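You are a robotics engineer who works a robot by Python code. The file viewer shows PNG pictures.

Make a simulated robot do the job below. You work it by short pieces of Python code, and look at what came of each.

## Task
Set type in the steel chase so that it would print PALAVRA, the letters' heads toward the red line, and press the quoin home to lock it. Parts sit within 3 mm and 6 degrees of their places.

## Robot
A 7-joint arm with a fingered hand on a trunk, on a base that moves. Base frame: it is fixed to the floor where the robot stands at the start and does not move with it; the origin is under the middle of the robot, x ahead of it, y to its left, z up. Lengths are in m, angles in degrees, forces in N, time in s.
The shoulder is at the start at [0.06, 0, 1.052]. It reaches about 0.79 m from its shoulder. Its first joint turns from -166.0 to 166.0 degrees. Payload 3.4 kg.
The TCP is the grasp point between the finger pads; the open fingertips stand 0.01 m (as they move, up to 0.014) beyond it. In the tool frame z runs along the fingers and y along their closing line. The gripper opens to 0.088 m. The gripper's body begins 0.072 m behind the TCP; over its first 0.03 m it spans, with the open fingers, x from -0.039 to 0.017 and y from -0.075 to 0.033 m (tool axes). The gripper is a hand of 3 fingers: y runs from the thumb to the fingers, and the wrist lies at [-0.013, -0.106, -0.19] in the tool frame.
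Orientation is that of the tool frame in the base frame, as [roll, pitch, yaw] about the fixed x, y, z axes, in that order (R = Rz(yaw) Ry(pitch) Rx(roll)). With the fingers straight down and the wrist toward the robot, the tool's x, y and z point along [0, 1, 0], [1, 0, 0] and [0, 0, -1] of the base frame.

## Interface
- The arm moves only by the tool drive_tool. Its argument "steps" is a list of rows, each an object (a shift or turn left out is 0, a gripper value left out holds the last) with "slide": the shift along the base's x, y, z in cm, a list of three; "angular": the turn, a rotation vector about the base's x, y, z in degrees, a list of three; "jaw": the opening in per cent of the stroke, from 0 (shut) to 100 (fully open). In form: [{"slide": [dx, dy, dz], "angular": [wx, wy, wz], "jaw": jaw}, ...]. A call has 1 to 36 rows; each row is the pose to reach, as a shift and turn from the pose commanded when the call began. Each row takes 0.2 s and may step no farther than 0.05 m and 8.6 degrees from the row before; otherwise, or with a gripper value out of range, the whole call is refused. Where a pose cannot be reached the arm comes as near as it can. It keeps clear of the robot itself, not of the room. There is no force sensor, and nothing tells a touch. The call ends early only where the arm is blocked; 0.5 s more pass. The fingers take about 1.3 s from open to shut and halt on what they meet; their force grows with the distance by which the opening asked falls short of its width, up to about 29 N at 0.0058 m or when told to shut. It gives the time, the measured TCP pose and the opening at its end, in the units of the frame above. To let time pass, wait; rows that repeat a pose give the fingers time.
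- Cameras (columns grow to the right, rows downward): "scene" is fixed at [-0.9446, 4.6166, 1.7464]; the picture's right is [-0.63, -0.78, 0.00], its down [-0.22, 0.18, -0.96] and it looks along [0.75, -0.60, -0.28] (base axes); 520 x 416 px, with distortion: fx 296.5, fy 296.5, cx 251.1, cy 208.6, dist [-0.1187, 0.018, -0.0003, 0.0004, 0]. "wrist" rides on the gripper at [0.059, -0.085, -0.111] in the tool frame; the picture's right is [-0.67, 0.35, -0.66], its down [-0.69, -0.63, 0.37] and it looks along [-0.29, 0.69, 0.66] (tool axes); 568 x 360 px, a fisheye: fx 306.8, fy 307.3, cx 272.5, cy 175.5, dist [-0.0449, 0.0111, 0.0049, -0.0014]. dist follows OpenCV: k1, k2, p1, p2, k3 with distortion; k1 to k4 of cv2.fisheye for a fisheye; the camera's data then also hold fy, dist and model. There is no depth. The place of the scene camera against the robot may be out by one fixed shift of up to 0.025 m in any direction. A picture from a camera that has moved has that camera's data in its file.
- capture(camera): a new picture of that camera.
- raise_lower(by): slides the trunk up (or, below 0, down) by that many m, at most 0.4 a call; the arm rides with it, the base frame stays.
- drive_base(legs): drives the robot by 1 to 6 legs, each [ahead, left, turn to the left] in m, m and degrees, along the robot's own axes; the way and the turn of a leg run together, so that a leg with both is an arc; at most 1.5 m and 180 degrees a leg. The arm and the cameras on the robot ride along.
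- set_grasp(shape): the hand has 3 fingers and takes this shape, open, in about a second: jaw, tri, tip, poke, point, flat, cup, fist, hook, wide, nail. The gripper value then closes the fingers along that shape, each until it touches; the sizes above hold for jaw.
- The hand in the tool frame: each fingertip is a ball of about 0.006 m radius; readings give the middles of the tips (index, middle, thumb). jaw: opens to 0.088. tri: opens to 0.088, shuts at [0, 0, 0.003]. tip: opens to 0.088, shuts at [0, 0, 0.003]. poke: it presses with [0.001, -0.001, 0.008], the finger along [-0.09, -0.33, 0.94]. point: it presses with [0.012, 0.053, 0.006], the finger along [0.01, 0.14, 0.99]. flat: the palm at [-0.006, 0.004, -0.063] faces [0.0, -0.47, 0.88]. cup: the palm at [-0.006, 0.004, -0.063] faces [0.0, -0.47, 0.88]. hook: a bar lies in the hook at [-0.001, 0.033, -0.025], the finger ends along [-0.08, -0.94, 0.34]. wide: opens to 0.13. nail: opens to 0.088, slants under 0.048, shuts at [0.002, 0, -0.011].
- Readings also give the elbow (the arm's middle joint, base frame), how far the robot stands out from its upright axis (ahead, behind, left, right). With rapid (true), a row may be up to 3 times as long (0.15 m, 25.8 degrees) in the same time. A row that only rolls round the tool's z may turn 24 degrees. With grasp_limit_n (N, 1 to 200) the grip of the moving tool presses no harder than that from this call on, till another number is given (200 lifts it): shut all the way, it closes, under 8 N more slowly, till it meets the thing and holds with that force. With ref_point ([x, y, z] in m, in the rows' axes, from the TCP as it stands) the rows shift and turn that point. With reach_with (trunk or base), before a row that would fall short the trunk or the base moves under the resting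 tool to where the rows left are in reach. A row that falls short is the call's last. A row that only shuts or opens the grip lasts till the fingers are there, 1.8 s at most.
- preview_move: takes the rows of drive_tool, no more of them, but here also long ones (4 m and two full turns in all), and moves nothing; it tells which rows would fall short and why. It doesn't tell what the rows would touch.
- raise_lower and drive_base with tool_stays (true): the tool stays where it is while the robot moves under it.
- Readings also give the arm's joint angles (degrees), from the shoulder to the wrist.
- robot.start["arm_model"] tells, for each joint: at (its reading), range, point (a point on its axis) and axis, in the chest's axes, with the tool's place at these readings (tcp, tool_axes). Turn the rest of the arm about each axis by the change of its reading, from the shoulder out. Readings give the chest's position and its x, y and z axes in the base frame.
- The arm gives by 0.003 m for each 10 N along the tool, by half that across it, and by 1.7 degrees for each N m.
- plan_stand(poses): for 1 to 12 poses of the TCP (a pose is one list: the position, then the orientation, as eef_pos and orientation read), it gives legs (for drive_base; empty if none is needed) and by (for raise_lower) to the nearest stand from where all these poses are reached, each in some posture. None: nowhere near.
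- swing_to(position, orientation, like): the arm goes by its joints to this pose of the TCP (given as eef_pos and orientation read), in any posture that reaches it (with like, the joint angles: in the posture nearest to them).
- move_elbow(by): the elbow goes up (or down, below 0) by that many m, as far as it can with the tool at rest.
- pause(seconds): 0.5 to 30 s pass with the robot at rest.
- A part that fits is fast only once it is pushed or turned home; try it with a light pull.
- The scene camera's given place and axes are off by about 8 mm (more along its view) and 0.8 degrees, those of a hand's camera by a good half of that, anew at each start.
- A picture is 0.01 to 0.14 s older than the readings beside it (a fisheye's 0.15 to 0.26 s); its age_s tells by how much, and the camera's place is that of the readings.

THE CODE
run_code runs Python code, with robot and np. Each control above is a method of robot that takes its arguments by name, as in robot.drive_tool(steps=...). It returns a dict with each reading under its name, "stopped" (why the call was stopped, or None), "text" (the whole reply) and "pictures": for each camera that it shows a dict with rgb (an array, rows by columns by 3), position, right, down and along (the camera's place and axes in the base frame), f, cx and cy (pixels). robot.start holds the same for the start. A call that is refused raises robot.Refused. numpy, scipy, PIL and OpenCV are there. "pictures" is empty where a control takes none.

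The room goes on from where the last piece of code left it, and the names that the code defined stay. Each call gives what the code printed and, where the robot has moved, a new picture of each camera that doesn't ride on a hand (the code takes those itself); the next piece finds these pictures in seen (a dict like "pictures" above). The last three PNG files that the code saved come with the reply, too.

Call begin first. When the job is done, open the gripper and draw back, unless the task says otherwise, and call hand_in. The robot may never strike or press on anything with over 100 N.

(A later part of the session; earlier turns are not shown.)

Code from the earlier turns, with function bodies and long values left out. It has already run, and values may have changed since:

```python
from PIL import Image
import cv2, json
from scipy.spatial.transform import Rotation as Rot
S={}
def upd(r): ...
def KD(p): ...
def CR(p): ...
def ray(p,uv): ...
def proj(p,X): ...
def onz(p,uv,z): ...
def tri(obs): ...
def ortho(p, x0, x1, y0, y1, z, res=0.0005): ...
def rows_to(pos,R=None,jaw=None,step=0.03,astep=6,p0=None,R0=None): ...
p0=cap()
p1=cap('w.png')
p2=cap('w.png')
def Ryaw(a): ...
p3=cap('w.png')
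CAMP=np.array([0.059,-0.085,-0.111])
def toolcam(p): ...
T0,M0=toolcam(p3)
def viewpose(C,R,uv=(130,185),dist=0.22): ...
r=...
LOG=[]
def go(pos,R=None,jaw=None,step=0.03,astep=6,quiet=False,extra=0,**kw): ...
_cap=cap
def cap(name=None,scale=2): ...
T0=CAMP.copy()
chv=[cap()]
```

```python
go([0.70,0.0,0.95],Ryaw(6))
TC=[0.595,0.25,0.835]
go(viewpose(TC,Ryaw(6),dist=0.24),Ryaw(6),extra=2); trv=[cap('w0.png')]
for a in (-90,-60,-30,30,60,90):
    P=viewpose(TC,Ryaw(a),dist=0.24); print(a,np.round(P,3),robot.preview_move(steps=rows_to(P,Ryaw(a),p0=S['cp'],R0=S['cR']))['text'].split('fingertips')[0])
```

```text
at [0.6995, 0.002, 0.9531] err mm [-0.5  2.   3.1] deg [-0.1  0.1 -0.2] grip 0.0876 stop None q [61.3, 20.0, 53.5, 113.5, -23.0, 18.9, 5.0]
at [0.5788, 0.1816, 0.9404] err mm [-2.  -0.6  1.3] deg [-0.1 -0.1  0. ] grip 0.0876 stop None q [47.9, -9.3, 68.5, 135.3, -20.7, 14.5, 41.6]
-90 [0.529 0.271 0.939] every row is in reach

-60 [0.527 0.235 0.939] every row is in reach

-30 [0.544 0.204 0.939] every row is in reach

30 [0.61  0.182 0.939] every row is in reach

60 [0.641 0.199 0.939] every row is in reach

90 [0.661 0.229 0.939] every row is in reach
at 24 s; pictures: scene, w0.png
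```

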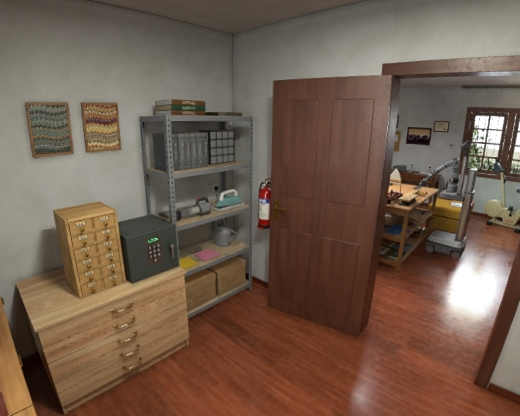

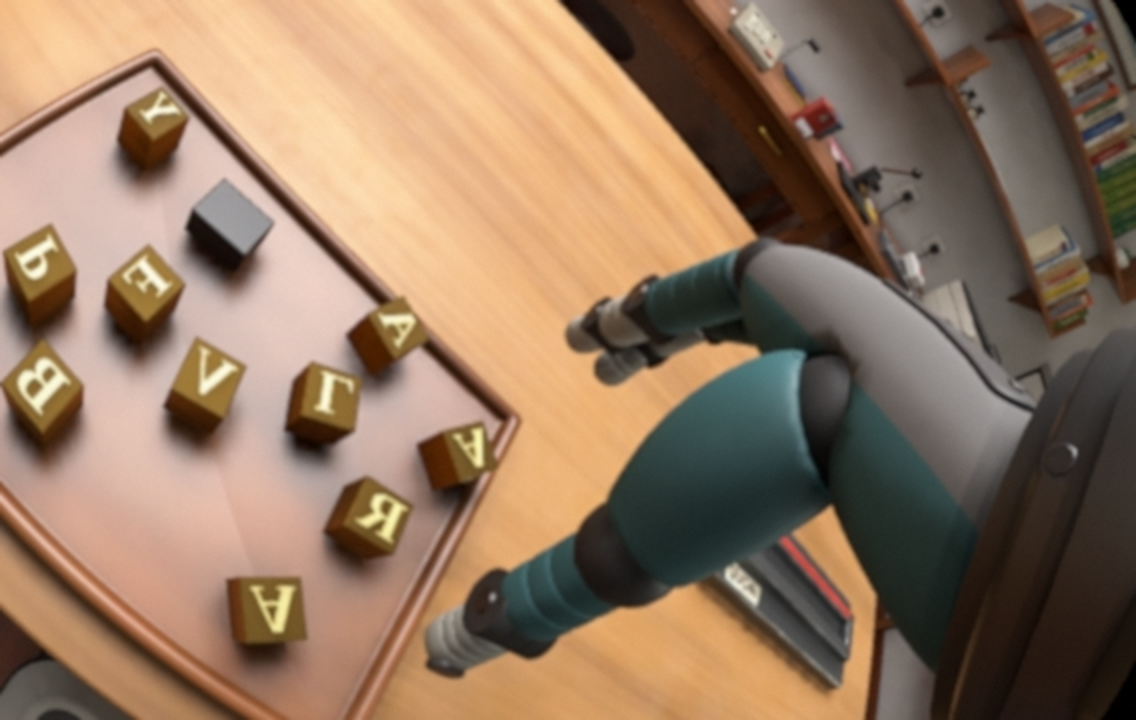

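```python
for i,(a,d) in enumerate([(-25,0.22),(-55,0.25),(-85,0.23),(-40,0.21),(35,0.22),(65,0.25),(90,0.23)]):
    go(viewpose(TC,Ryaw(a),dist=d),Ryaw(a),extra=2); p=cap(); trv.append(p)
    print('   cam-cmd',np.round((p['position']-p['cR']@T0-p['cp'])*1000,1), S['r']['elbow'])
def montage(ims,n):
    h,w=ims[0].shape[:2]; m=(len(ims)+n-1)//n
    out=np.zeros((h*m,w*n,3),np.uint8)
    for i,im in enumerate(ims): out[i//n*h:(i//n+1)*h,i%n*w:(i%n+1)*w]=im
    return out
Image.fromarray(montage([p['rgb'] for p in trv],3)).save('a.png')
Image.fromarray(montage([ortho(p,0.48,0.70,0.12,0.42,0.838,0.0006) for p in trv],3)).save('b.png')
```

```text
at [0.5553, 0.1977, 0.9202] err mm [-0.9  1.7 -1. ] deg [ 0.   0.  -0.1] grip 0.0876 stop None q [65.7, -29.3, 95.3, 130.6, -8.2, 30.0, 72.5]
   cam-cmd [0.5 0.5 0.6] [0.1998, 0.1549, 1.2768]
at [0.5256, 0.2334, 0.9496] err mm [-0.5  0.4  1.5] deg [ 0.1 -0.3  0.2] grip 0.0876 stop None q [68.3, -39.4, 100.9, 114.1, 1.9, 60.9, 94.5]
   cam-cmd [-1.4 -0.4  1. ] [0.1848, 0.192, 1.2472]
at [0.5279, 0.2612, 0.9312] err mm [-0.3  0.2  1.1] deg [ 0.   0.  -0.1] grip 0.0876 stop None q [85.6, -53.1, 109.5, 94.7, 16.5, 83.4, 111.8]
   cam-cmd [-0.9 -1.5  1.1] [0.2302, 0.2427, 1.1991]
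at [0.5463, 0.2052, 0.914] err mm [-0.8 -0.1  1.8] deg [-0.1  0.1 -0.2] grip 0.0876 stop None q [69.7, -37.2, 101.1, 124.5, -0.3, 41.5, 82.4]
   cam-cmd [-0.3  1.8  0.2] [0.1933, 0.1865, 1.2555]
at [0.6219, 0.1897, 0.9233] err mm [-0.4  0.3  2.1] deg [ 0.1  0.2 -0.1] grip 0.0876 stop None q [138.6, -10.0, 147.8, 125.2, 58.0, 18.9, -68.9]
   cam-cmd [1.1 0.3 1.2] [0.3011, 0.0688, 1.3004]
at [0.644, 0.1979, 0.9496] err mm [-0.2 -0.9  1.5] deg [-0.1 -0.  -0. ] grip 0.0876 stop None q [132.4, -23.7, 130.3, 108.7, 66.6, 53.1, -97.1]
   cam-cmd [0.4 0.2 0.6] [0.3306, 0.1109, 1.2832]
at [0.6612, 0.233, 0.9333] err mm [ 0.6 -0.2  3.2] deg [-0.2  0.1 -0.1] grip 0.0876 stop None q [133.9, -44.7, 124.9, 89.8, 76.0, 77.7, -113.0]
   cam-cmd [0.1 1.1 2.1] [0.3794, 0.1665, 1.2217]
at 38 s; pictures: scene, a.png, b.png
```

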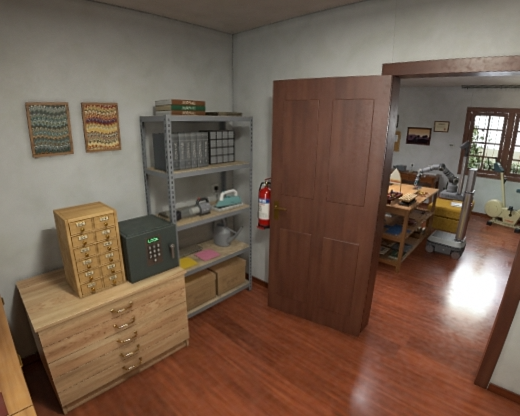

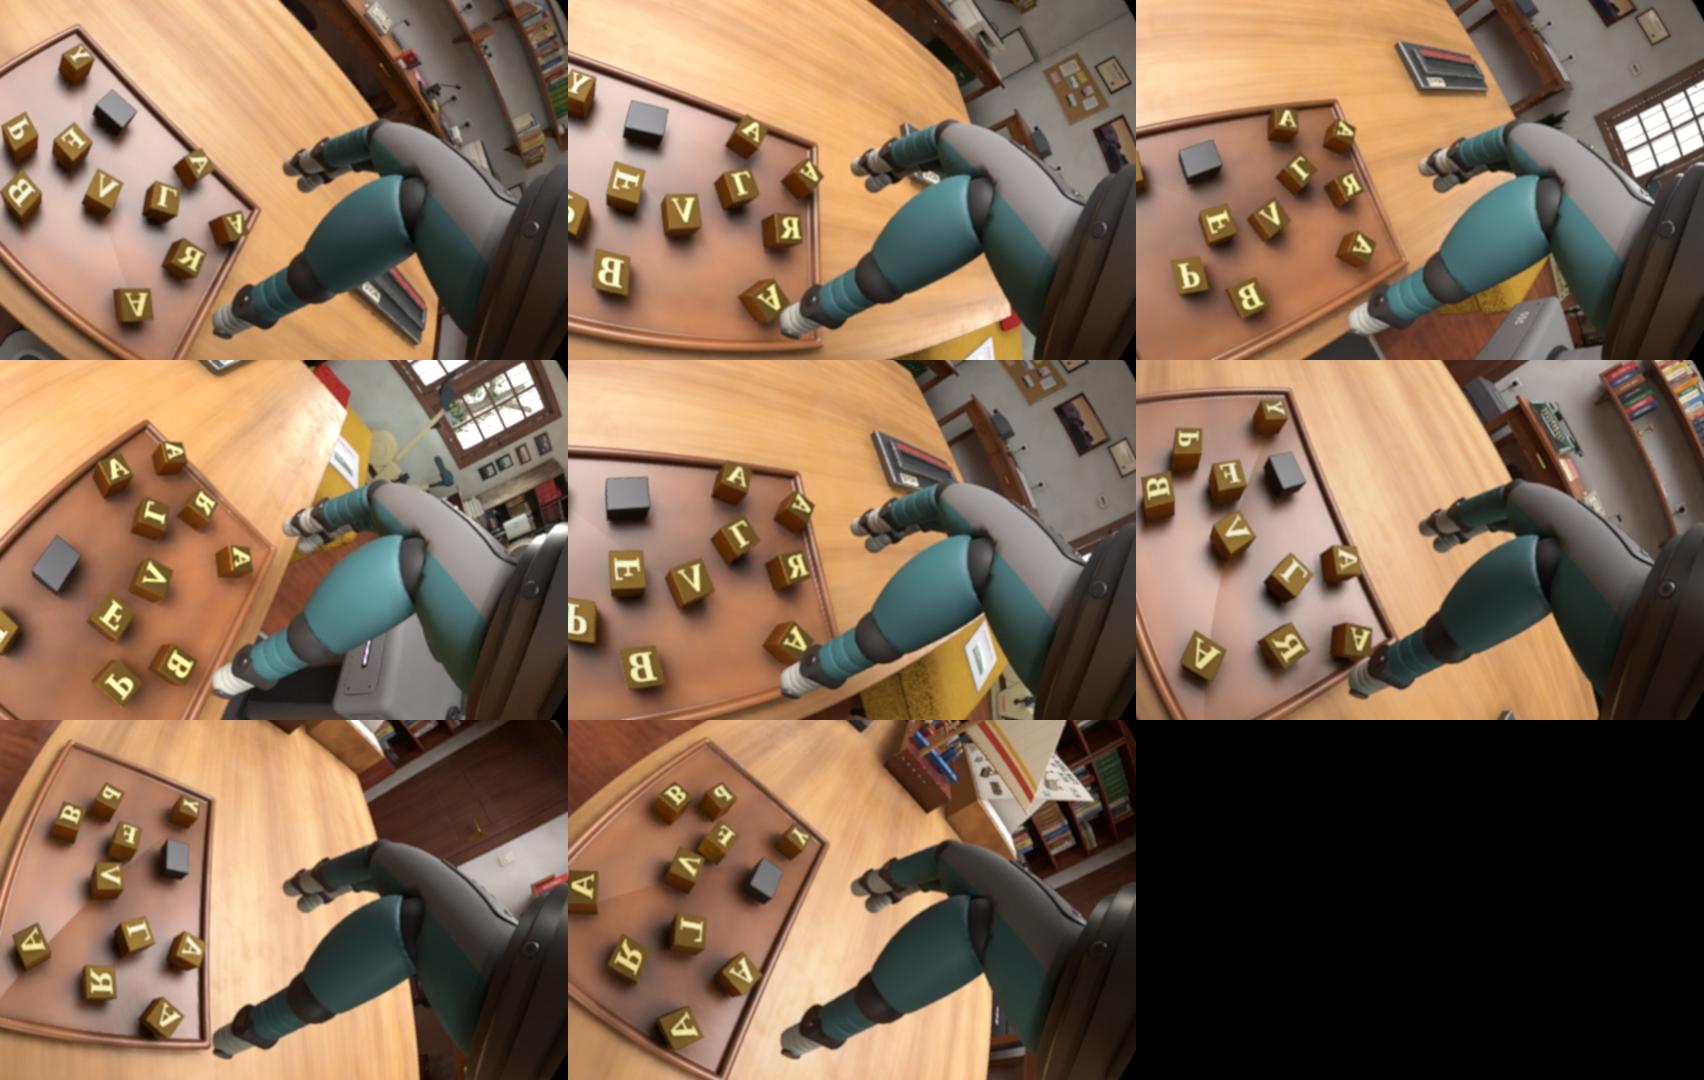

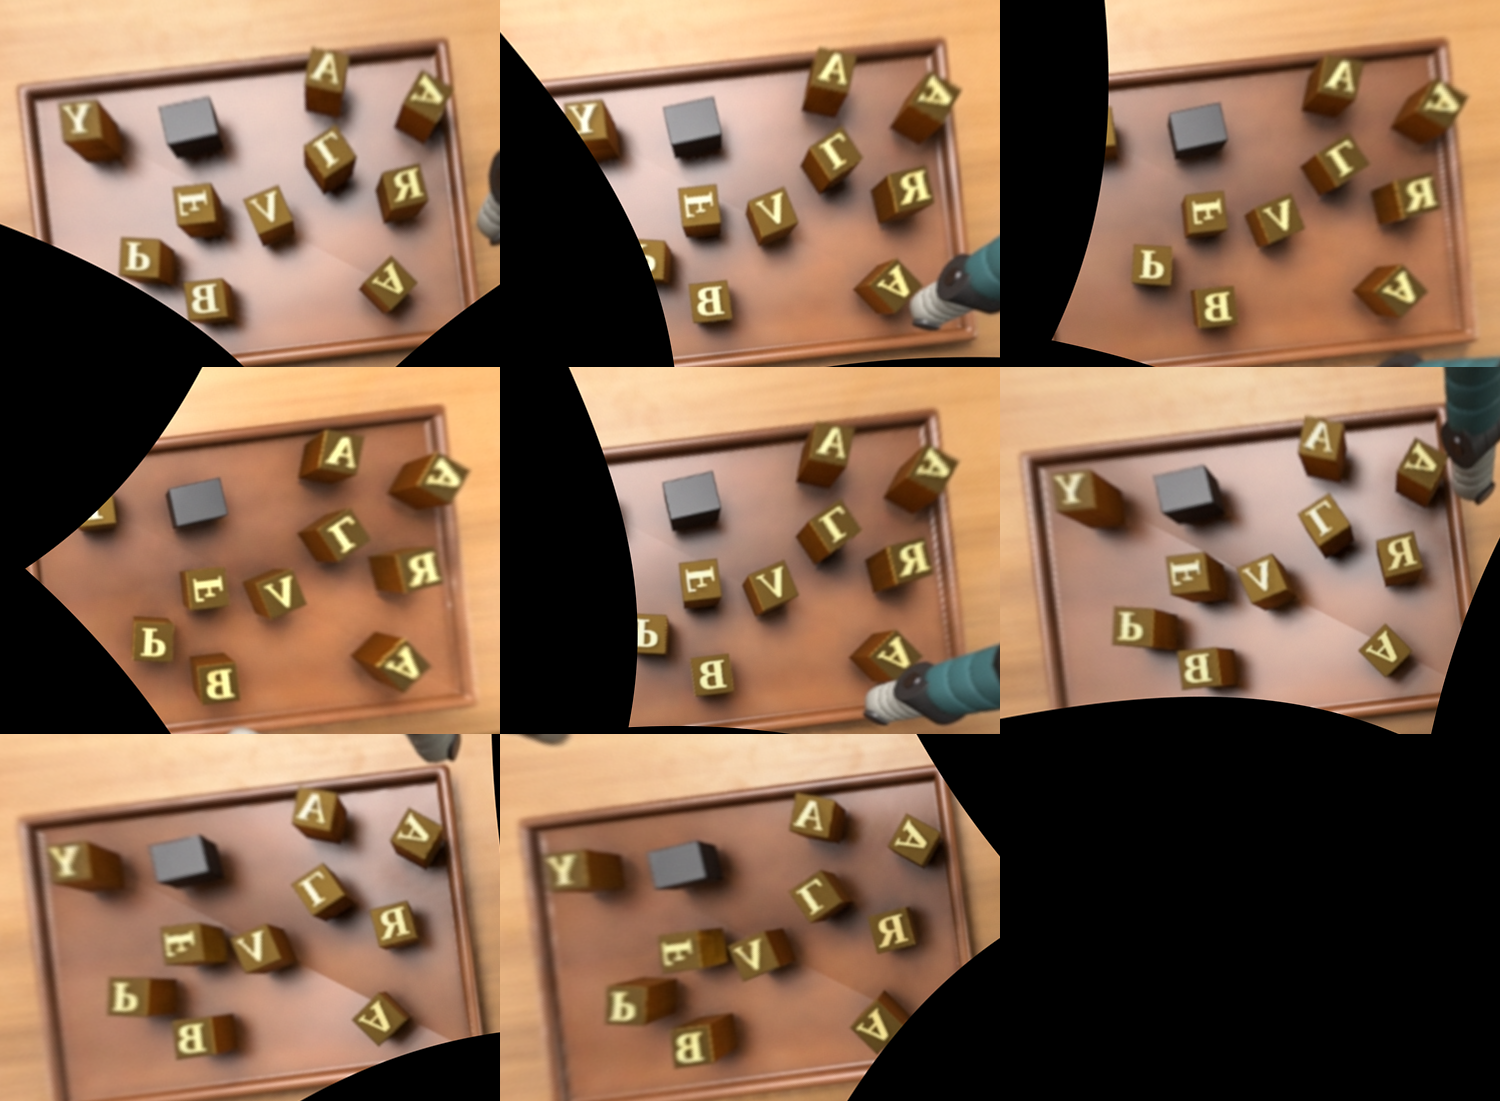

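```python
from scipy.optimize import least_squares
def patch(p,c,half=0.012,res=0.0002,ang=0):
    n=int(round(half/res)); u=np.arange(n,-n-1,-1)*res
    U,V=np.meshgrid(u,u,indexing='ij'); ca,sa=np.cos(np.radians(ang)),np.sin(np.radians(ang))
    X=c[0]+ca*U-sa*V; Y=c[1]+sa*U+ca*V
    uv=proj(p,np.stack([X.ravel(),Y.ravel(),np.full(X.size,c[2])],1)).astype(np.float32)
    return cv2.remap(p['rgb'],uv[:,0].reshape(X.shape),uv[:,1].reshape(X.shape),cv2.INTER_CUBIC)
def match(big,tmp):
    f=lambda im: im[...,1].astype(np.float32)*0.5+im[...,2].astype(np.float32)*0.5
    m=cv2.matchTemplate(f(big),f(tmp),cv2.TM_CCOEFF_NORMED)
    i,j=np.unravel_index(m.argmax(),m.shape); di=dj=0
    if 0<i<m.shape[0]-1: di=0.5*(m[i-1,j]-m[i+1,j])/(m[i-1,j]-2*m[i,j]+m[i+1,j])
    if 0<j<m.shape[1]-1: dj=0.5*(m[i,j-1]-m[i,j+1])/(m[i,j-1]-2*m[i,j]+m[i,j+1])
    return -(i+di-(m.shape[0]-1)/2),-(j+dj-(m.shape[1]-1)/2),m.max()
names=['Y','E','V','L','A1','A2','R','A3','P','B']
px={'Y':(81,120),'E':(194,204),'V':(266,207),'L':(328,150),'A1':(328,68),'A2':(429,94),'R':(406,186),'A3':(392,282),'P':(140,257),'B':(205,299)}
ref_uv={n:proj(trv[0],[0.70-v*0.0006,0.42-u*0.0006,0.838])[0] for n,(u,v) in px.items()}
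ZT=0.848
X={n:onz(trv[0],ref_uv[n],ZT)[0] for n in names}
def getobs(views,X,sr=0.02):
    obs=[]
    for n in names:
        tmp=patch(views[0],X[n],0.0095)
        for k,p in enumerate(views):
            dx,dy,s=match(patch(p,X[n],0.0095+sr),tmp)
            uv=proj(p,X[n]+[dx*0.0002,dy*0.0002,0])[0]
            if s>0.85 and 15<uv[0]<400 and 15<uv[1]<345: obs.append((n,k,uv,s))
    return obs
obs=getobs(trv,X,0.012)
print(len(obs))
for n in names:
    o=[(trv[k],uv) for m,k,uv,s in obs if m==n]
    Xn,res=tri(o); print(n,len(o),np.round(Xn,4),np.round(np.abs(res).max(),1))
```

```text
73
Y 4 [0.6164 0.3593 0.8563] 0.8
E 8 [0.5699 0.2987 0.8547] 4.4
V 8 [0.5686 0.2591 0.8544] 3.7
L 8 [0.6003 0.2247 0.8545] 3.6
A1 8 [0.6454 0.2246 0.855 ] 3.3
A2 8 [0.6316 0.1689 0.8546] 4.6
R 8 [0.5807 0.1816 0.854 ] 4.2
A3 7 [0.5272 0.1892 0.8532] 4.2
P 6 [0.5409 0.3281 0.8553] 3.6
B 8 [0.5176 0.2929 0.8544] 3.9
at 38 s; pictures: none, as the robot has not moved
```

```python
X={n:onz(trv[0],ref_uv[n],0.854)[0] for n in names}
obs=getobs(trv,X,0.010)
Mn=Rot.from_matrix([toolcam(p)[1] for p in trv+chv]).mean().as_matrix()
def withpose(p,pos,M):
    q=dict(p); q['position']=pos; q['right'],q['down'],q['along']=M.T; return q
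def toolpose(p,src):
    if src=='cmd': return p['cp'],p['cR']
    if src=='eef': return p['tcp'],p['R']
    if src=='cam':
        R=CR(p)@Mn.T; return p['position']-R@CAMP,R
    if src=='avg':
        a=toolpose(p,'eef');b=toolpose(p,'cam'); return (a[0]+b[0])/2,Rot.from_matrix([a[1],b[1]]).mean().as_matrix()
def BA(src,sp=None,sr=None):
    nv=len(trv)
    def unpack(x):
        t=CAMP+x[:3]; M=Rot.from_rotvec(x[3:6]).as_matrix()@Mn; z=x[6]
        P={n:np.array([x[7+2*i],x[8+2*i],z]) for i,n in enumerate(names)}
        vs=[]
        for k,p in enumerate(trv):
            pos,R=toolpose(p,src)
            if sp: d=x[27+6*k:33+6*k]; pos=pos+d[:3]; R=Rot.from_rotvec(d[3:]).as_matrix()@R
            vs.append(withpose(p,pos+R@t,R@M))
        return t,M,P,vs
    def f(x):
        t,M,P,vs=unpack(x)
        r=[(proj(vs[k],P[n])[0]-uv)/0.15 for n,k,uv,s in obs]
        r=np.concatenate(r+[x[:3]/0.004,x[3:6]/0.008])
        if sp: r=np.concatenate([r,(x[27:].reshape(-1,6)/np.array([sp]*3+[sr]*3)).ravel()])
        return r
    x0=np.concatenate([np.zeros(6),[0.854],np.ravel([X[n][:2] for n in names]),np.zeros(6*nv if sp else 0)])
    o=least_squares(f,x0,x_scale=0.001)
    cov=np.linalg.inv(o.jac.T@o.jac)
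    print(src,'rms px',np.round(np.sqrt(np.mean(o.fun[:2*len(obs)]**2))*0.15,3),'dt',np.round(o.x[:3]*1000,2),'drot',np.round(np.degrees(o.x[3:6]),2),'z',round(o.x[6],4),'sd',np.round(np.sqrt(np.diag(cov))[:7]*1000,2))
    if sp: print(np.round(o.x[27:].reshape(-1,6)*np.array([1000]*3+[57.3]*3),2))
    return unpack(o.x)
for s in ('cmd','eef','cam','avg'): BA(s)
for s in ('cmd','eef','cam'): out=BA(s,0.0008,0.002)
```

```text
cmd rms px 0.906 dt [ 2.35 -1.84 -0.  ] drot [ 0.18 -0.59 -0.72] z 0.8479 sd [0.23 0.36 4.   0.58 0.63 2.52 4.05]
eef rms px 0.827 dt [  0.73  -4.92 -33.68] drot [ 0.06 -0.82 -2.03] z 0.8769 sd [0.23 0.37 3.22 0.58 0.63 2.44 3.18]
cam rms px 0.972 dt [ -3.42  -6.09 -26.38] drot [ 0.55 -0.5  -3.66] z 0.8639 sd [0.25 0.38 3.11 0.6  0.63 2.63 3.06]
avg rms px 0.714 dt [ -1.41  -3.31 -19.83] drot [ 0.29 -0.68 -3.  ] z 0.8644 sd [0.24 0.36 3.18 0.58 0.63 2.5  3.14]
cmd rms px 0.082 dt [ 3.59 -1.76 -0.  ] drot [ 0.1  -0.59 -0.11] z 0.8491 sd [0.89 1.96 4.   1.11 1.05 7.72 5.37]
[[-1.16 -0.51 -0.6  -0.09 -0.    0.14]
 [ 0.49 -0.06 -0.76 -0.08  0.09  0.49]
 [ 0.48  0.17 -0.31 -0.03 -0.07  0.59]
 [-0.14 -0.33 -0.2  -0.05  0.09 -0.01]
 [-0.23  0.12  0.81 -0.11  0.02 -0.38]
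 [ 0.27  0.64  0.19  0.04  0.14 -0.05]
 [-0.23  0.16  0.11  0.04  0.03 -0.23]
 [ 0.52 -0.18  0.75 -0.05  0.15 -0.54]]
eef rms px 0.075 dt [ 3.71 -2.75  0.02] drot [ 0.07 -0.65 -0.15] z 0.8477 sd [0.9  1.96 4.   1.11 1.05 7.71 5.36]
[[-0.21  0.12 -0.33 -0.02  0.05  0.07]
 [ 0.63 -1.41  1.41 -0.1   0.05  0.53]
 [-0.04  0.39 -0.4  -0.04  0.03  0.38]
 [-0.17  0.25  0.11 -0.03  0.05  0.05]
 [ 0.01  0.66  0.19 -0.07 -0.03 -0.24]
 [ 0.24  0.   -0.63 -0.07  0.05 -0.  ]
 [-0.48  0.43  0.42  0.1   0.1  -0.28]
 [ 0.01 -0.44 -0.76 -0.02  0.12 -0.49]]
cam rms px 0.072 dt [ 3.79 -2.88  0.13] drot [ 0.08 -0.63 -0.24] z 0.8485 sd [0.89 1.95 4.   1.11 1.05 7.71 5.35]
[[ 0.01  0.48 -0.19 -0.04 -0.02  0.13]
 [-0.35 -0.79 -0.58 -0.09  0.09  0.39]
 [ 0.13  0.29 -0.63 -0.02  0.09  0.51]
 [ 0.38  1.04 -0.5  -0.02  0.   -0.01]
 [ 0.27 -1.5   1.22 -0.09 -0.04 -0.26]
 [-0.1   0.46  0.25  0.02  0.04 -0.07]
 [-0.87  0.15  0.33 -0.    0.11 -0.22]
 [ 0.53 -0.15  0.1   0.02  0.11 -0.46]]
at 38 s; pictures: none, as the robot has not moved
```

```python
def toolpose(p,src):
    if src=='cmd': return p['cp']+[0,0,0.0012],p['cR']
    if src=='eef': return p['tcp'],p['R']
    if src=='cam':
        R=CR(p)@Mn.T; return p['position']-R@CAMP,R
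    a=[toolpose(p,s) for s in ('eef','cam','cmd','cmd')]; return np.mean([q[0] for q in a],0),Rot.from_matrix([q[1] for q in a]).mean().as_matrix()
Tc,Mc,PL,tv=BA('avg',0.0006,0.004)
print({n:np.round(v,4).tolist() for n,v in PL.items()})
ims=[]
for n in names:
    ks=[k for m,k,uv,s in obs if m==n]
    im=np.mean([patch(tv[k],PL[n],0.02,0.000125).astype(float) for k in ks],0).astype(np.uint8)
    ims.append(im)
Image.fromarray(montage(ims,5)).save('a.png')
Image.fromarray(trv[4]['rgb'][80:330,0:280]).resize((1120,1000),Image.BICUBIC).save('b.png')
```

```text
avg rms px 0.065 dt [ 3.57 -2.69  0.04] drot [ 0.11 -0.61 -0.18] z 0.8484 sd [0.87 1.59 4.   1.64 1.6  7.64 4.92]
[[-0.63 -0.07 -0.32 -0.11  0.05  0.12]
 [ 0.37 -0.55 -0.13 -0.17  0.13  0.49]
 [ 0.17  0.22 -0.37 -0.07 -0.03  0.55]
 [-0.04  0.11 -0.19 -0.1   0.1   0.01]
 [-0.04 -0.1   0.69 -0.23  0.   -0.34]
 [ 0.21  0.45 -0.04 -0.01  0.16 -0.04]
 [-0.42  0.16  0.21  0.06  0.13 -0.24]
 [ 0.39 -0.22  0.15 -0.06  0.21 -0.53]]
{'Y': [0.6158, 0.3656, 0.8484], 'E': [0.569, 0.3015, 0.8484], 'V': [0.5678, 0.2607, 0.8484], 'L': [0.6007, 0.2255, 0.8484], 'A1': [0.6475, 0.2257, 0.8484], 'A2': [0.6336, 0.1679, 0.8484], 'R': [0.5807, 0.1808, 0.8484], 'A3': [0.5257, 0.1885, 0.8484], 'P': [0.5387, 0.3319, 0.8484], 'B': [0.5151, 0.295, 0.8484]}
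at 38 s; pictures: a.png, b.png
```

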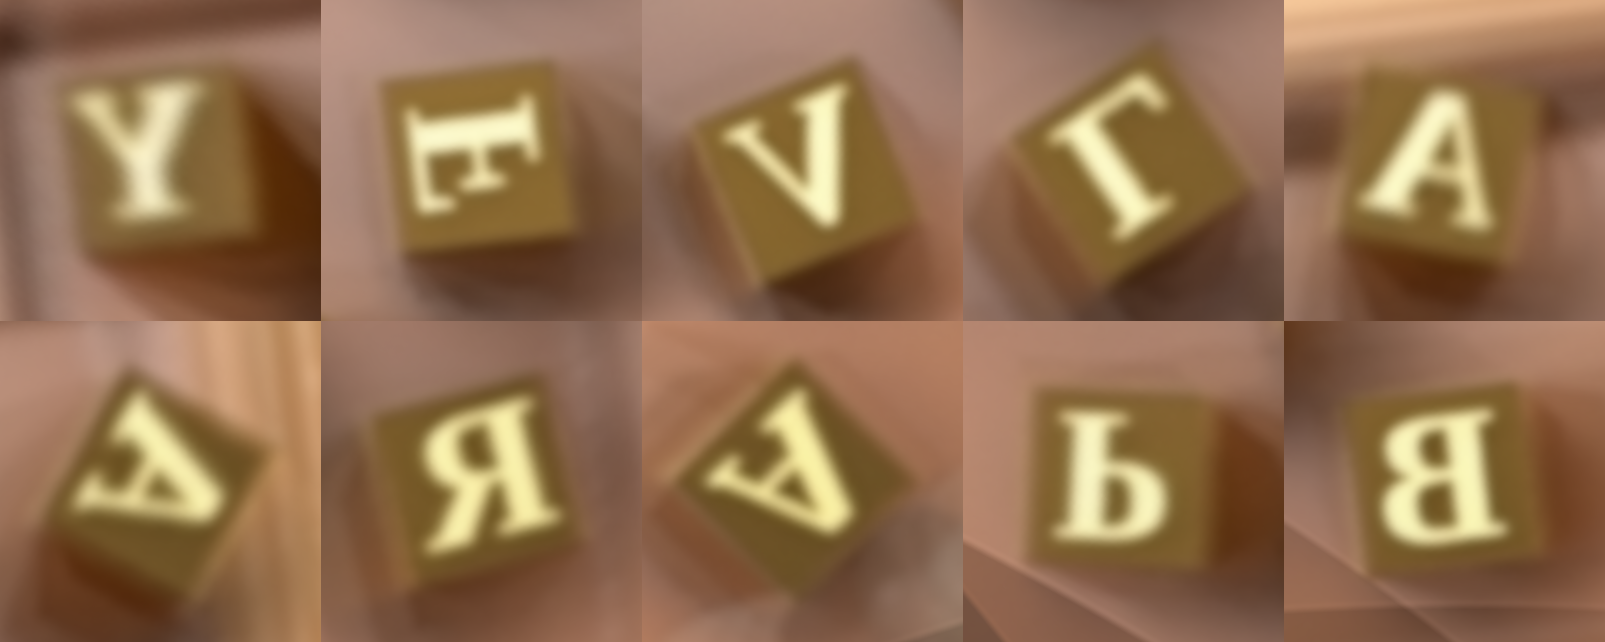

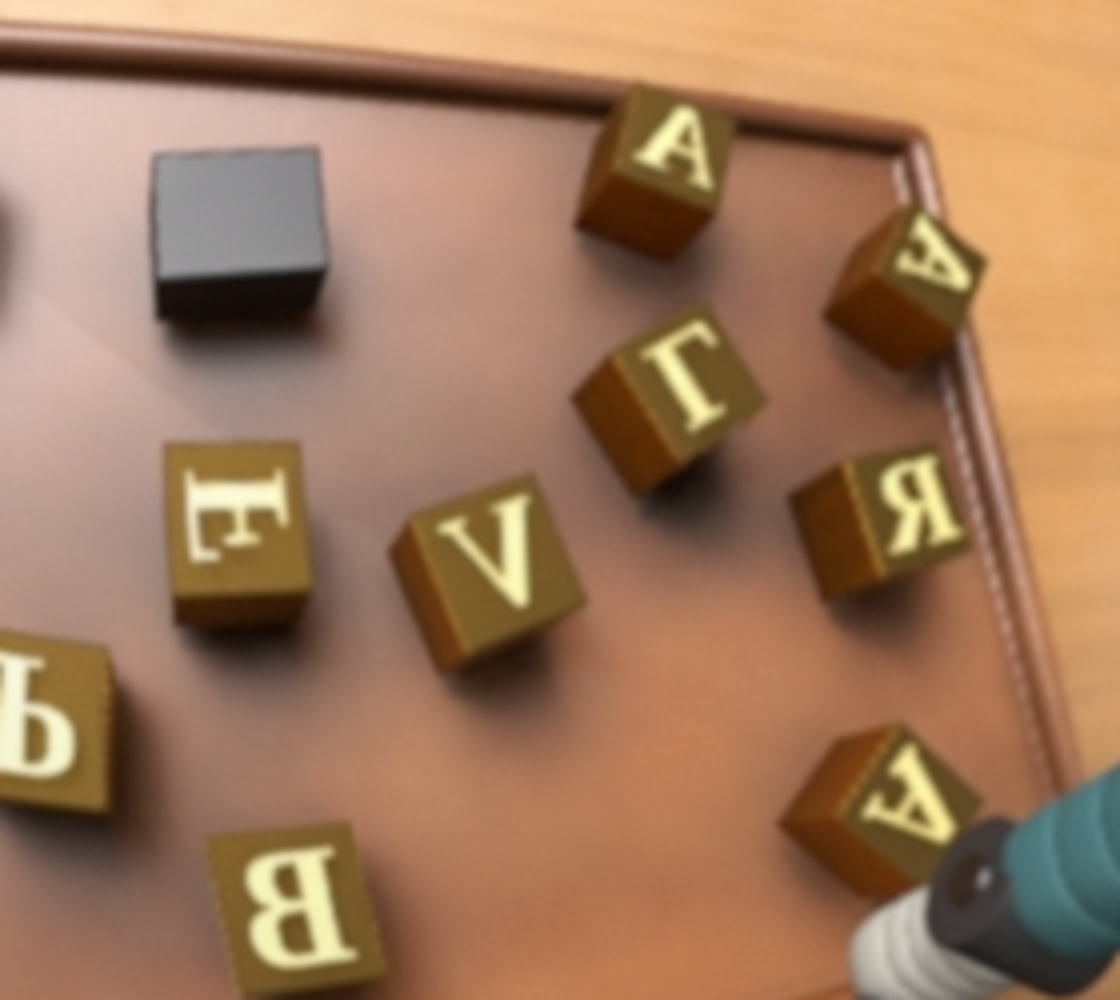

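```python
def cal(p,src='avg'):
    pos,R=toolpose(p,src); return withpose(p,pos+R@Tc,R@Mc)
cv=[cal(p) for p in chv]
def crop(p,u0,v0,w,h,s):
    return np.array(Image.fromarray(p['rgb'][v0:v0+h,u0:u0+w]).resize((w*s,h*s),Image.BICUBIC))
Image.fromarray(montage([crop(chv[0],0,45,100,100,8),crop(chv[1],50,90,100,100,8),crop(chv[2],40,50,100,100,8),crop(chv[1],15,160,110,110,8)[:800,:800]],2)).save('a.png')
Image.fromarray(montage([crop(chv[0],160,235,100,100,8),crop(chv[3],160,160,100,100,8),crop(chv[2],170,260,100,100,8),crop(chv[1],260,260,100,100,8)],2)).save('b.png')
```

```text
at 38 s; pictures: a.png, b.png
```

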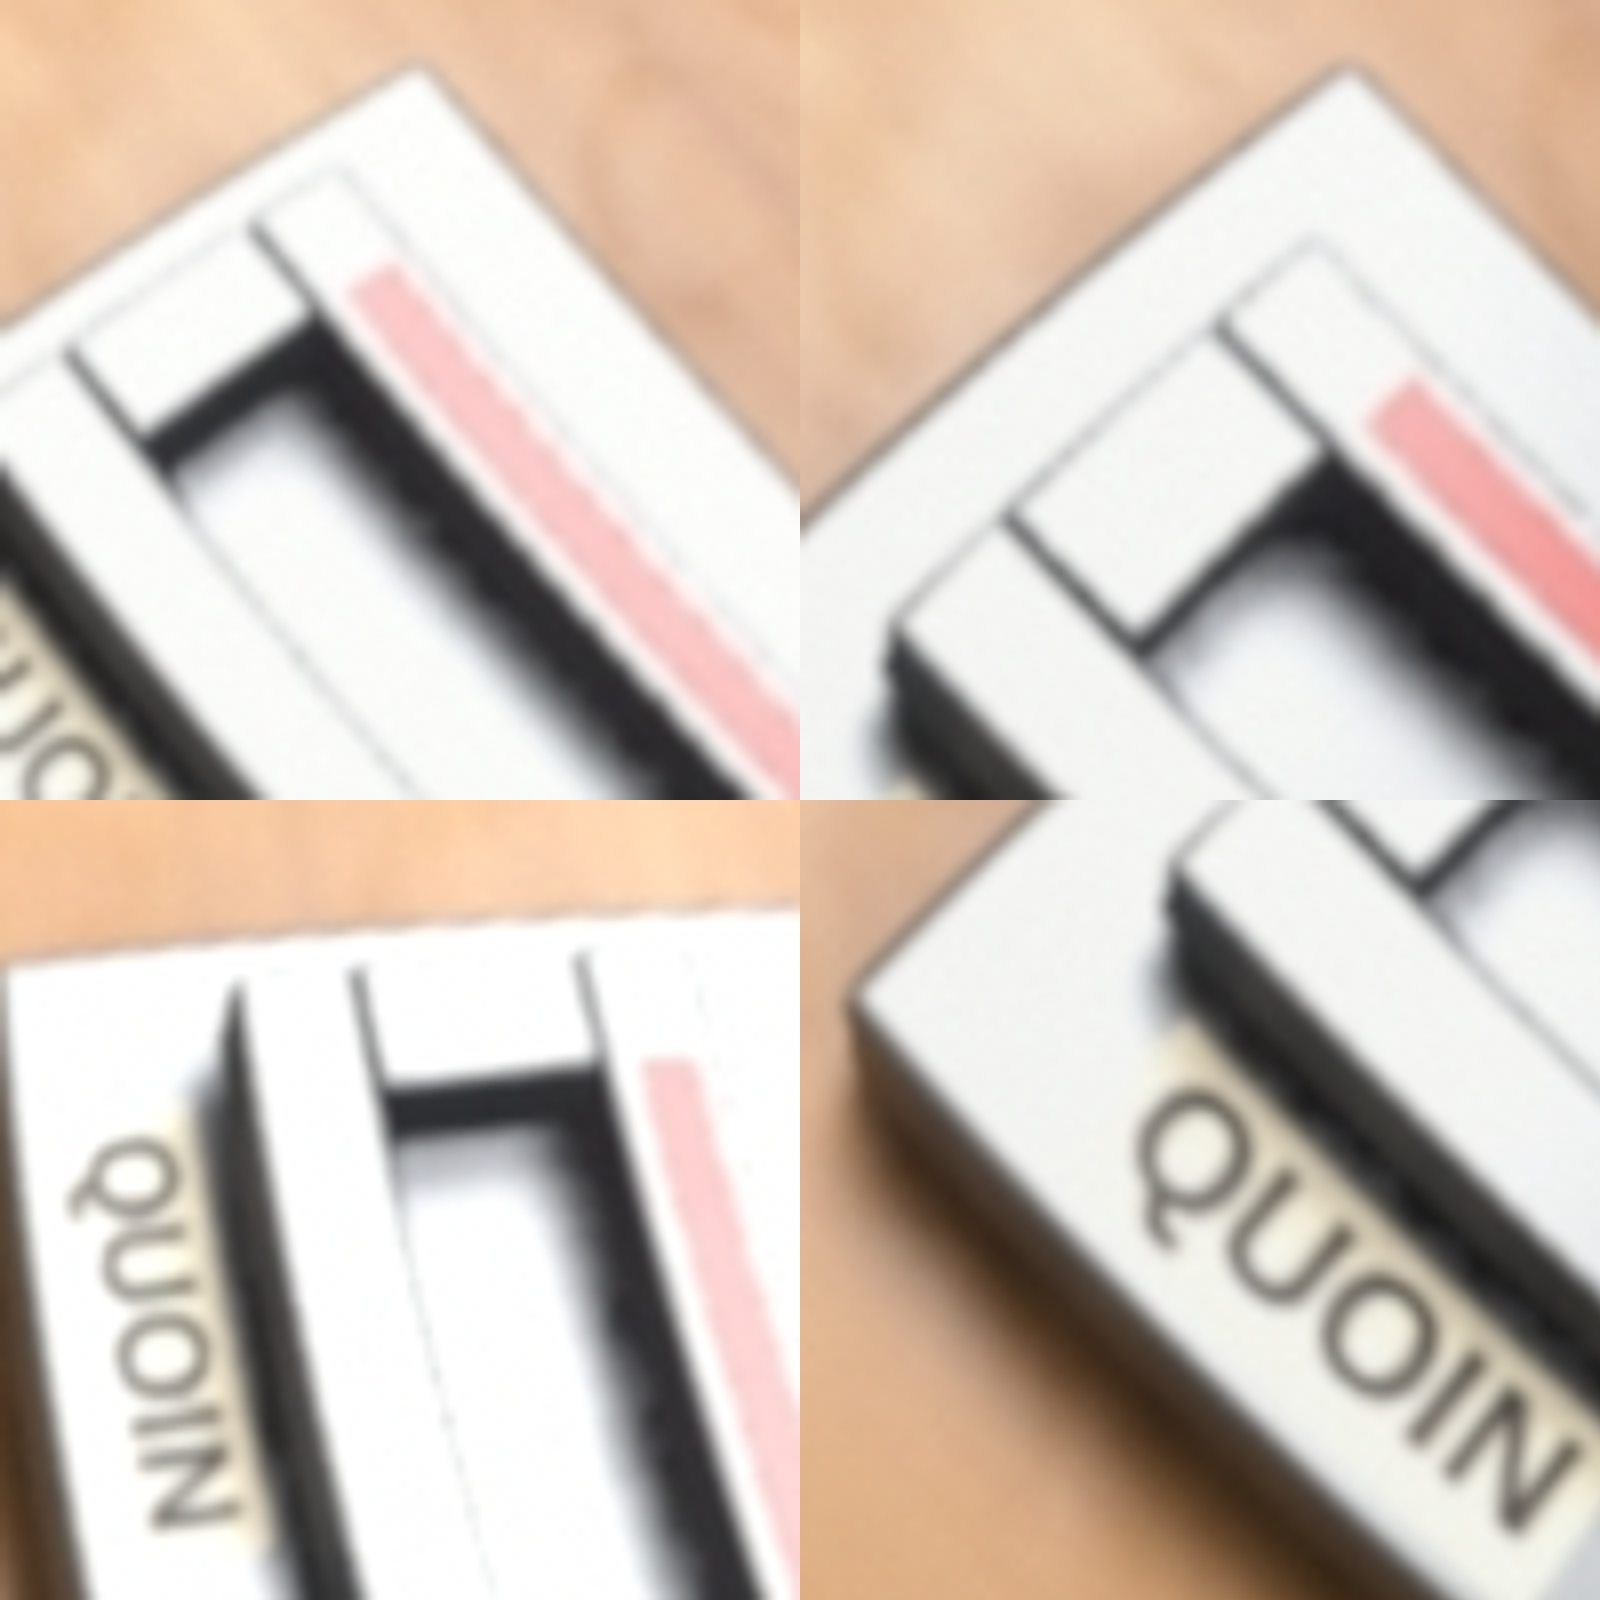

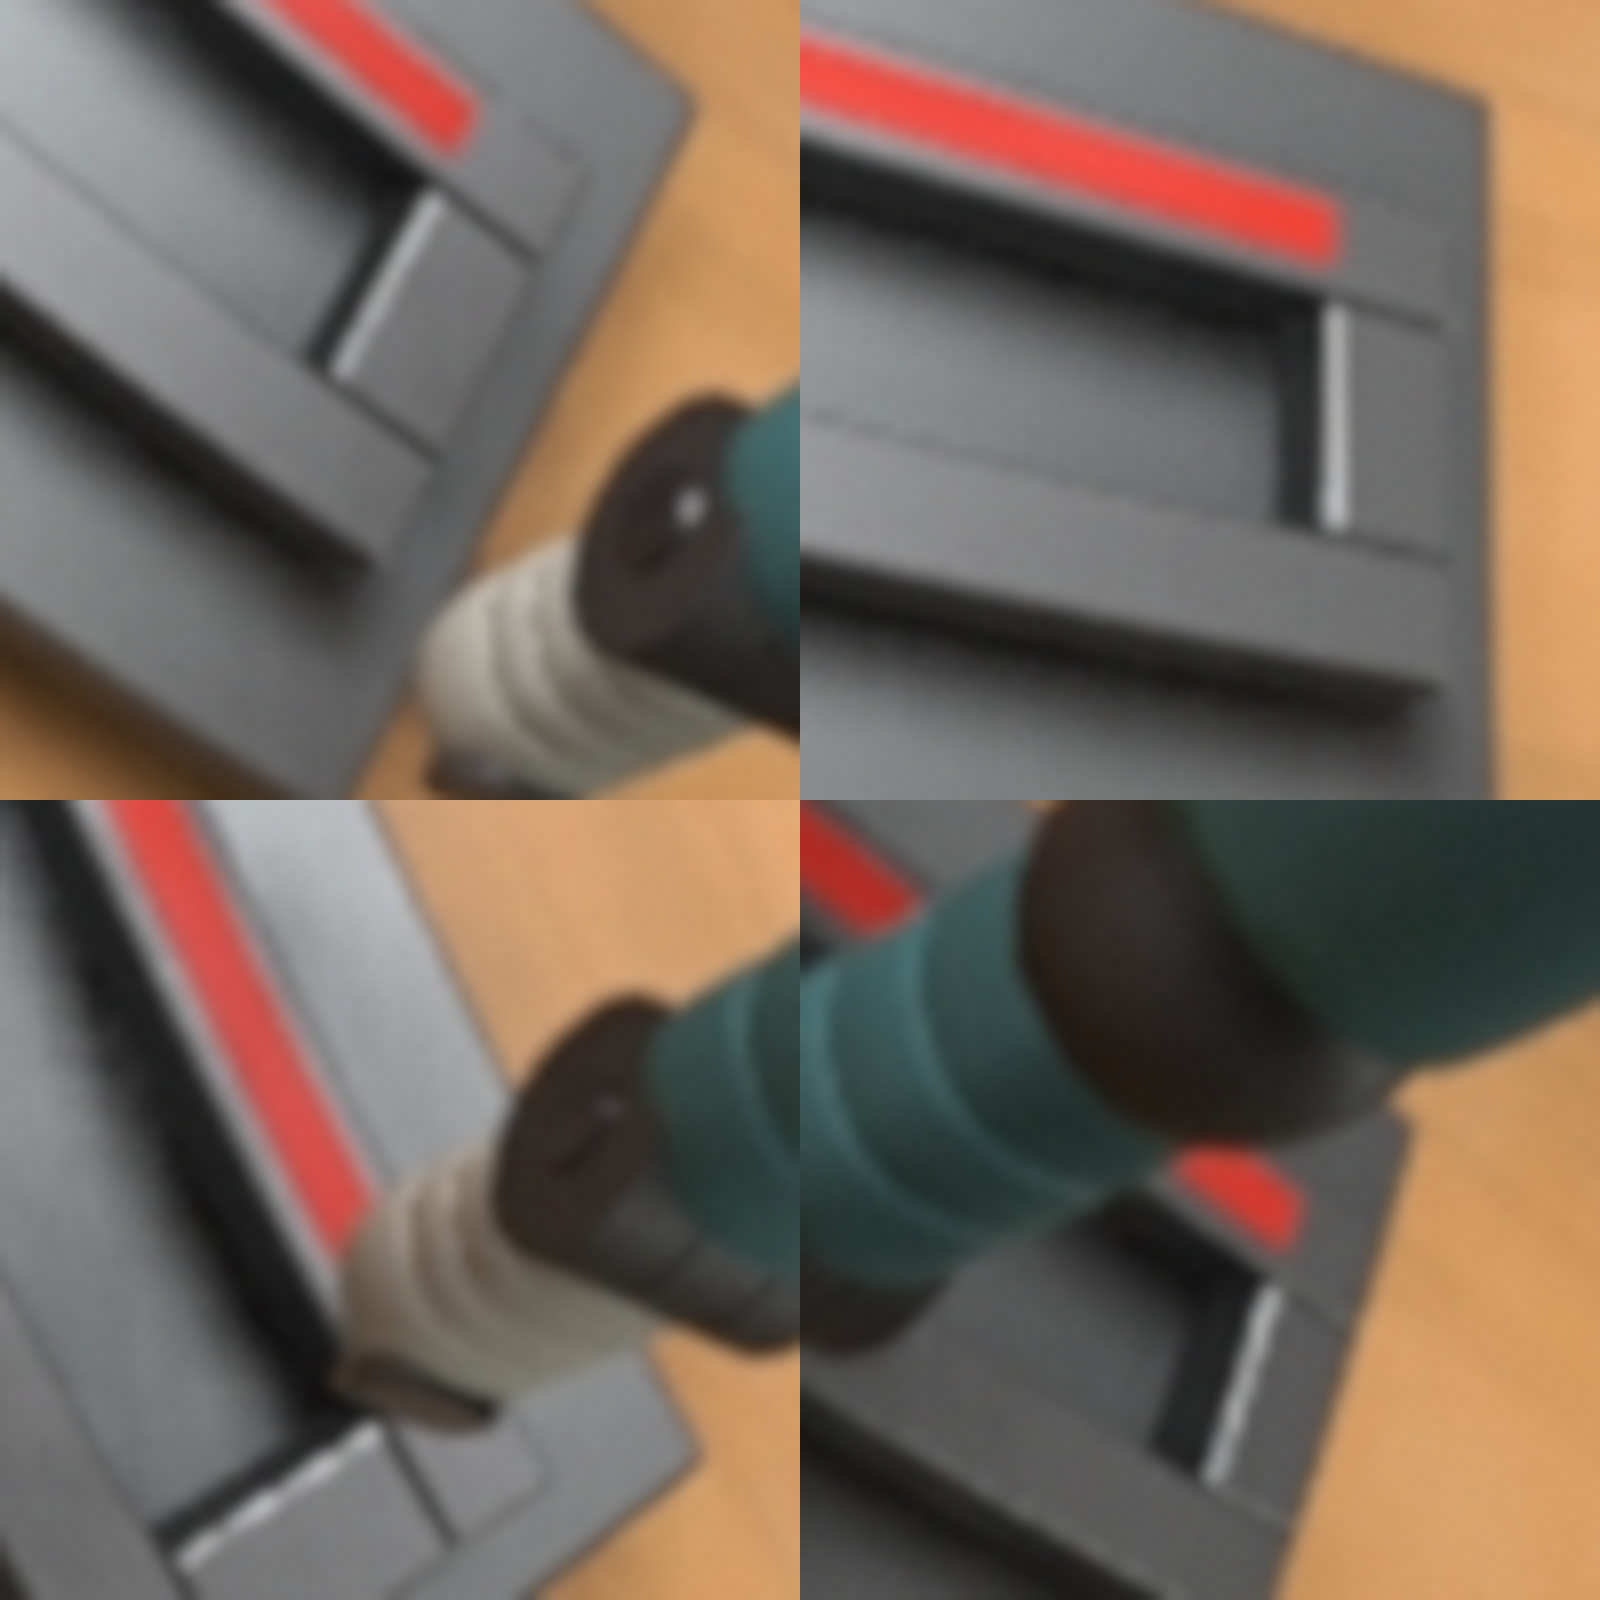

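```python
def cp_(u0,v0,X,Y,ox=0,oy=0,s=8): return np.array([u0+(X-ox+.5)/s-.5,v0+(Y-oy+.5)/s-.5])
O=[]
def add(k,u0,v0,ox,oy,d):
    for n,(X_,Y_) in d.items(): O.append((k,n,cp_(u0,v0,X_,Y_,ox,oy)))
add(0,0,45,0,0,dict(pfl=(420,62),rfl=(395,260),rnl=(348,292),gfl=(250,222),gnl=(67,350),ofl=(340,165)))
add(1,50,90,800,0,dict(pfl=(1350,62),rfl=(1416,376),rnl=(1366,422),gfl=(1217,322),gnl=(1005,515),ofl=(1315,235),onl=(895,622)))
add(2,40,50,0,800,dict(pnl=(3,965),rfl=(693,1056),rnl=(641,1060),gfl=(580,955),gnl=(355,968),onl=(240,982)))
add(1,15,160,800,800,dict(pnl=(852,997)))
add(0,160,235,0,0,dict(pfr=(698,103),rfr=(484,104),rnr=(453,163),gfr=(535,260),gnr=(440,460),onr=(378,562),ofr=(588,170)))
add(3,160,160,800,0,dict(pfr=(1490,102),rfr=(1340,205),rnr=(1338,270),gfr=(1440,327),gnr=(1448,560),onr=(1442,688)))
add(2,170,260,0,800,dict(pfr=(703,1455),gfr=(455,1545),ofr=(550,1480)))
add(1,260,260,800,800,dict(rfr=(1307,1200),rnr=(1290,1262),pfr=(1415,1122)))
O.append((0,'pnr',np.array([406,675])/2-.25)); O.append((3,'pnr',np.array([493,555])/2-.25))
keys=['x','y','yaw','zt','zp','Lr','v1','v2','Lo','g','Wo','Lp','Wf','Wn']
def chpt(m,n):
    s=1 if n[2]=='l' else -1; f=n[1]=='f'
    u,v,z={'p':(m['Lp'],m['Wf'] if f else -m['Wn'],m['zp']),'r':(m['Lr'],m['v2'] if f else m['v1'],m['zt']),'g':(m['Lo'],m['g'] if f else -m['g'],m['zt']),'o':(m['Lo'],m['Wo'] if f else -m['Wo'],m['zt'])}[n[0]]
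    return chw(m,s*u,v,z)
def chw(m,u,v,z):
    c,s=np.cos(m['yaw']),np.sin(m['yaw']); return np.array([m['x']+c*v-s*u,m['y']+s*v+c*u,z])
def pert(p,d):
    Rd=Rot.from_rotvec(d[3:]).as_matrix(); c=p['cp']
    return withpose(p,c+d[:3]+Rd@(p['position']-c),Rd@CR(p))
def f(x):
    m=dict(zip(keys,x)); D=x[14:].reshape(-1,6); vs=[pert(p,d) for p,d in zip(cv,D)]
    return np.concatenate([(proj(vs[k],chpt(m,n))[0]-uv)/0.3 for k,n,uv in O]+[(D/np.array([.0005]*3+[.002,.002,.006])).ravel()])
o=least_squares(f,np.r_[0.785,-0.125,0.11,0.825,0.815,0.1,0.015,0.02,0.115,0.012,0.024,0.125,0.04,0.05,np.zeros(24)],x_scale=0.001)
CM=dict(zip(keys,o.x)); print({k:round(float(v),4) for k,v in CM.items()},np.degrees(CM['yaw']),np.sqrt(np.mean(o.fun[:2*len(O)]**2))*.3)
print(np.round(o.x[14:].reshape(-1,6)*np.array([1000]*3+[57.3]*3),2))
cv=[pert(p,d) for p,d in zip(cv,o.x[14:].reshape(-1,6))]
def chortho(p,z,u0=0.13,u1=-0.13,v0=0.04,v1=-0.04,res=0.00016,m=None):
    m=m or CM
    us=np.arange(u0,u1,-res); vs=np.arange(v0,v1,-res); V,U=np.meshgrid(vs,us,indexing='ij')
    c,s=np.cos(m['yaw']),np.sin(m['yaw'])
    P=np.stack([(m['x']+c*V-s*U).ravel(),(m['y']+s*V+c*U).ravel(),np.full(U.size,z)],1)
    uv=proj(p,P).astype(np.float32)
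    return cv2.remap(p['rgb'],uv[:,0].reshape(U.shape),uv[:,1].reshape(U.shape),cv2.INTER_CUBIC)
Image.fromarray(montage([chortho(p,CM['zt'],v0=0.03,v1=-0.03) for p in cv],1)).save('a.png')
```

```text
{'x': 0.7706, 'y': -0.1224, 'yaw': 0.1179, 'zt': 0.8432, 'zp': 0.832, 'Lr': 0.0941, 'v1': 0.0145, 'v2': 0.0209, 'Lo': 0.1071, 'g': 0.0115, 'Wo': 0.023, 'Lp': 0.1203, 'Wf': 0.0448, 'Wn': 0.044} 6.7555964281835355 0.36560414273206854
[[-0.26 -0.47  0.15 -0.03 -0.07 -0.2 ]
 [-0.13 -0.03 -0.64  0.01 -0.02 -0.19]
 [-0.26  0.63  0.47  0.12  0.04 -0.32]
 [ 0.65 -0.14  0.01 -0.02 -0.02  0.32]]
at 38 s; pictures: a.png
```

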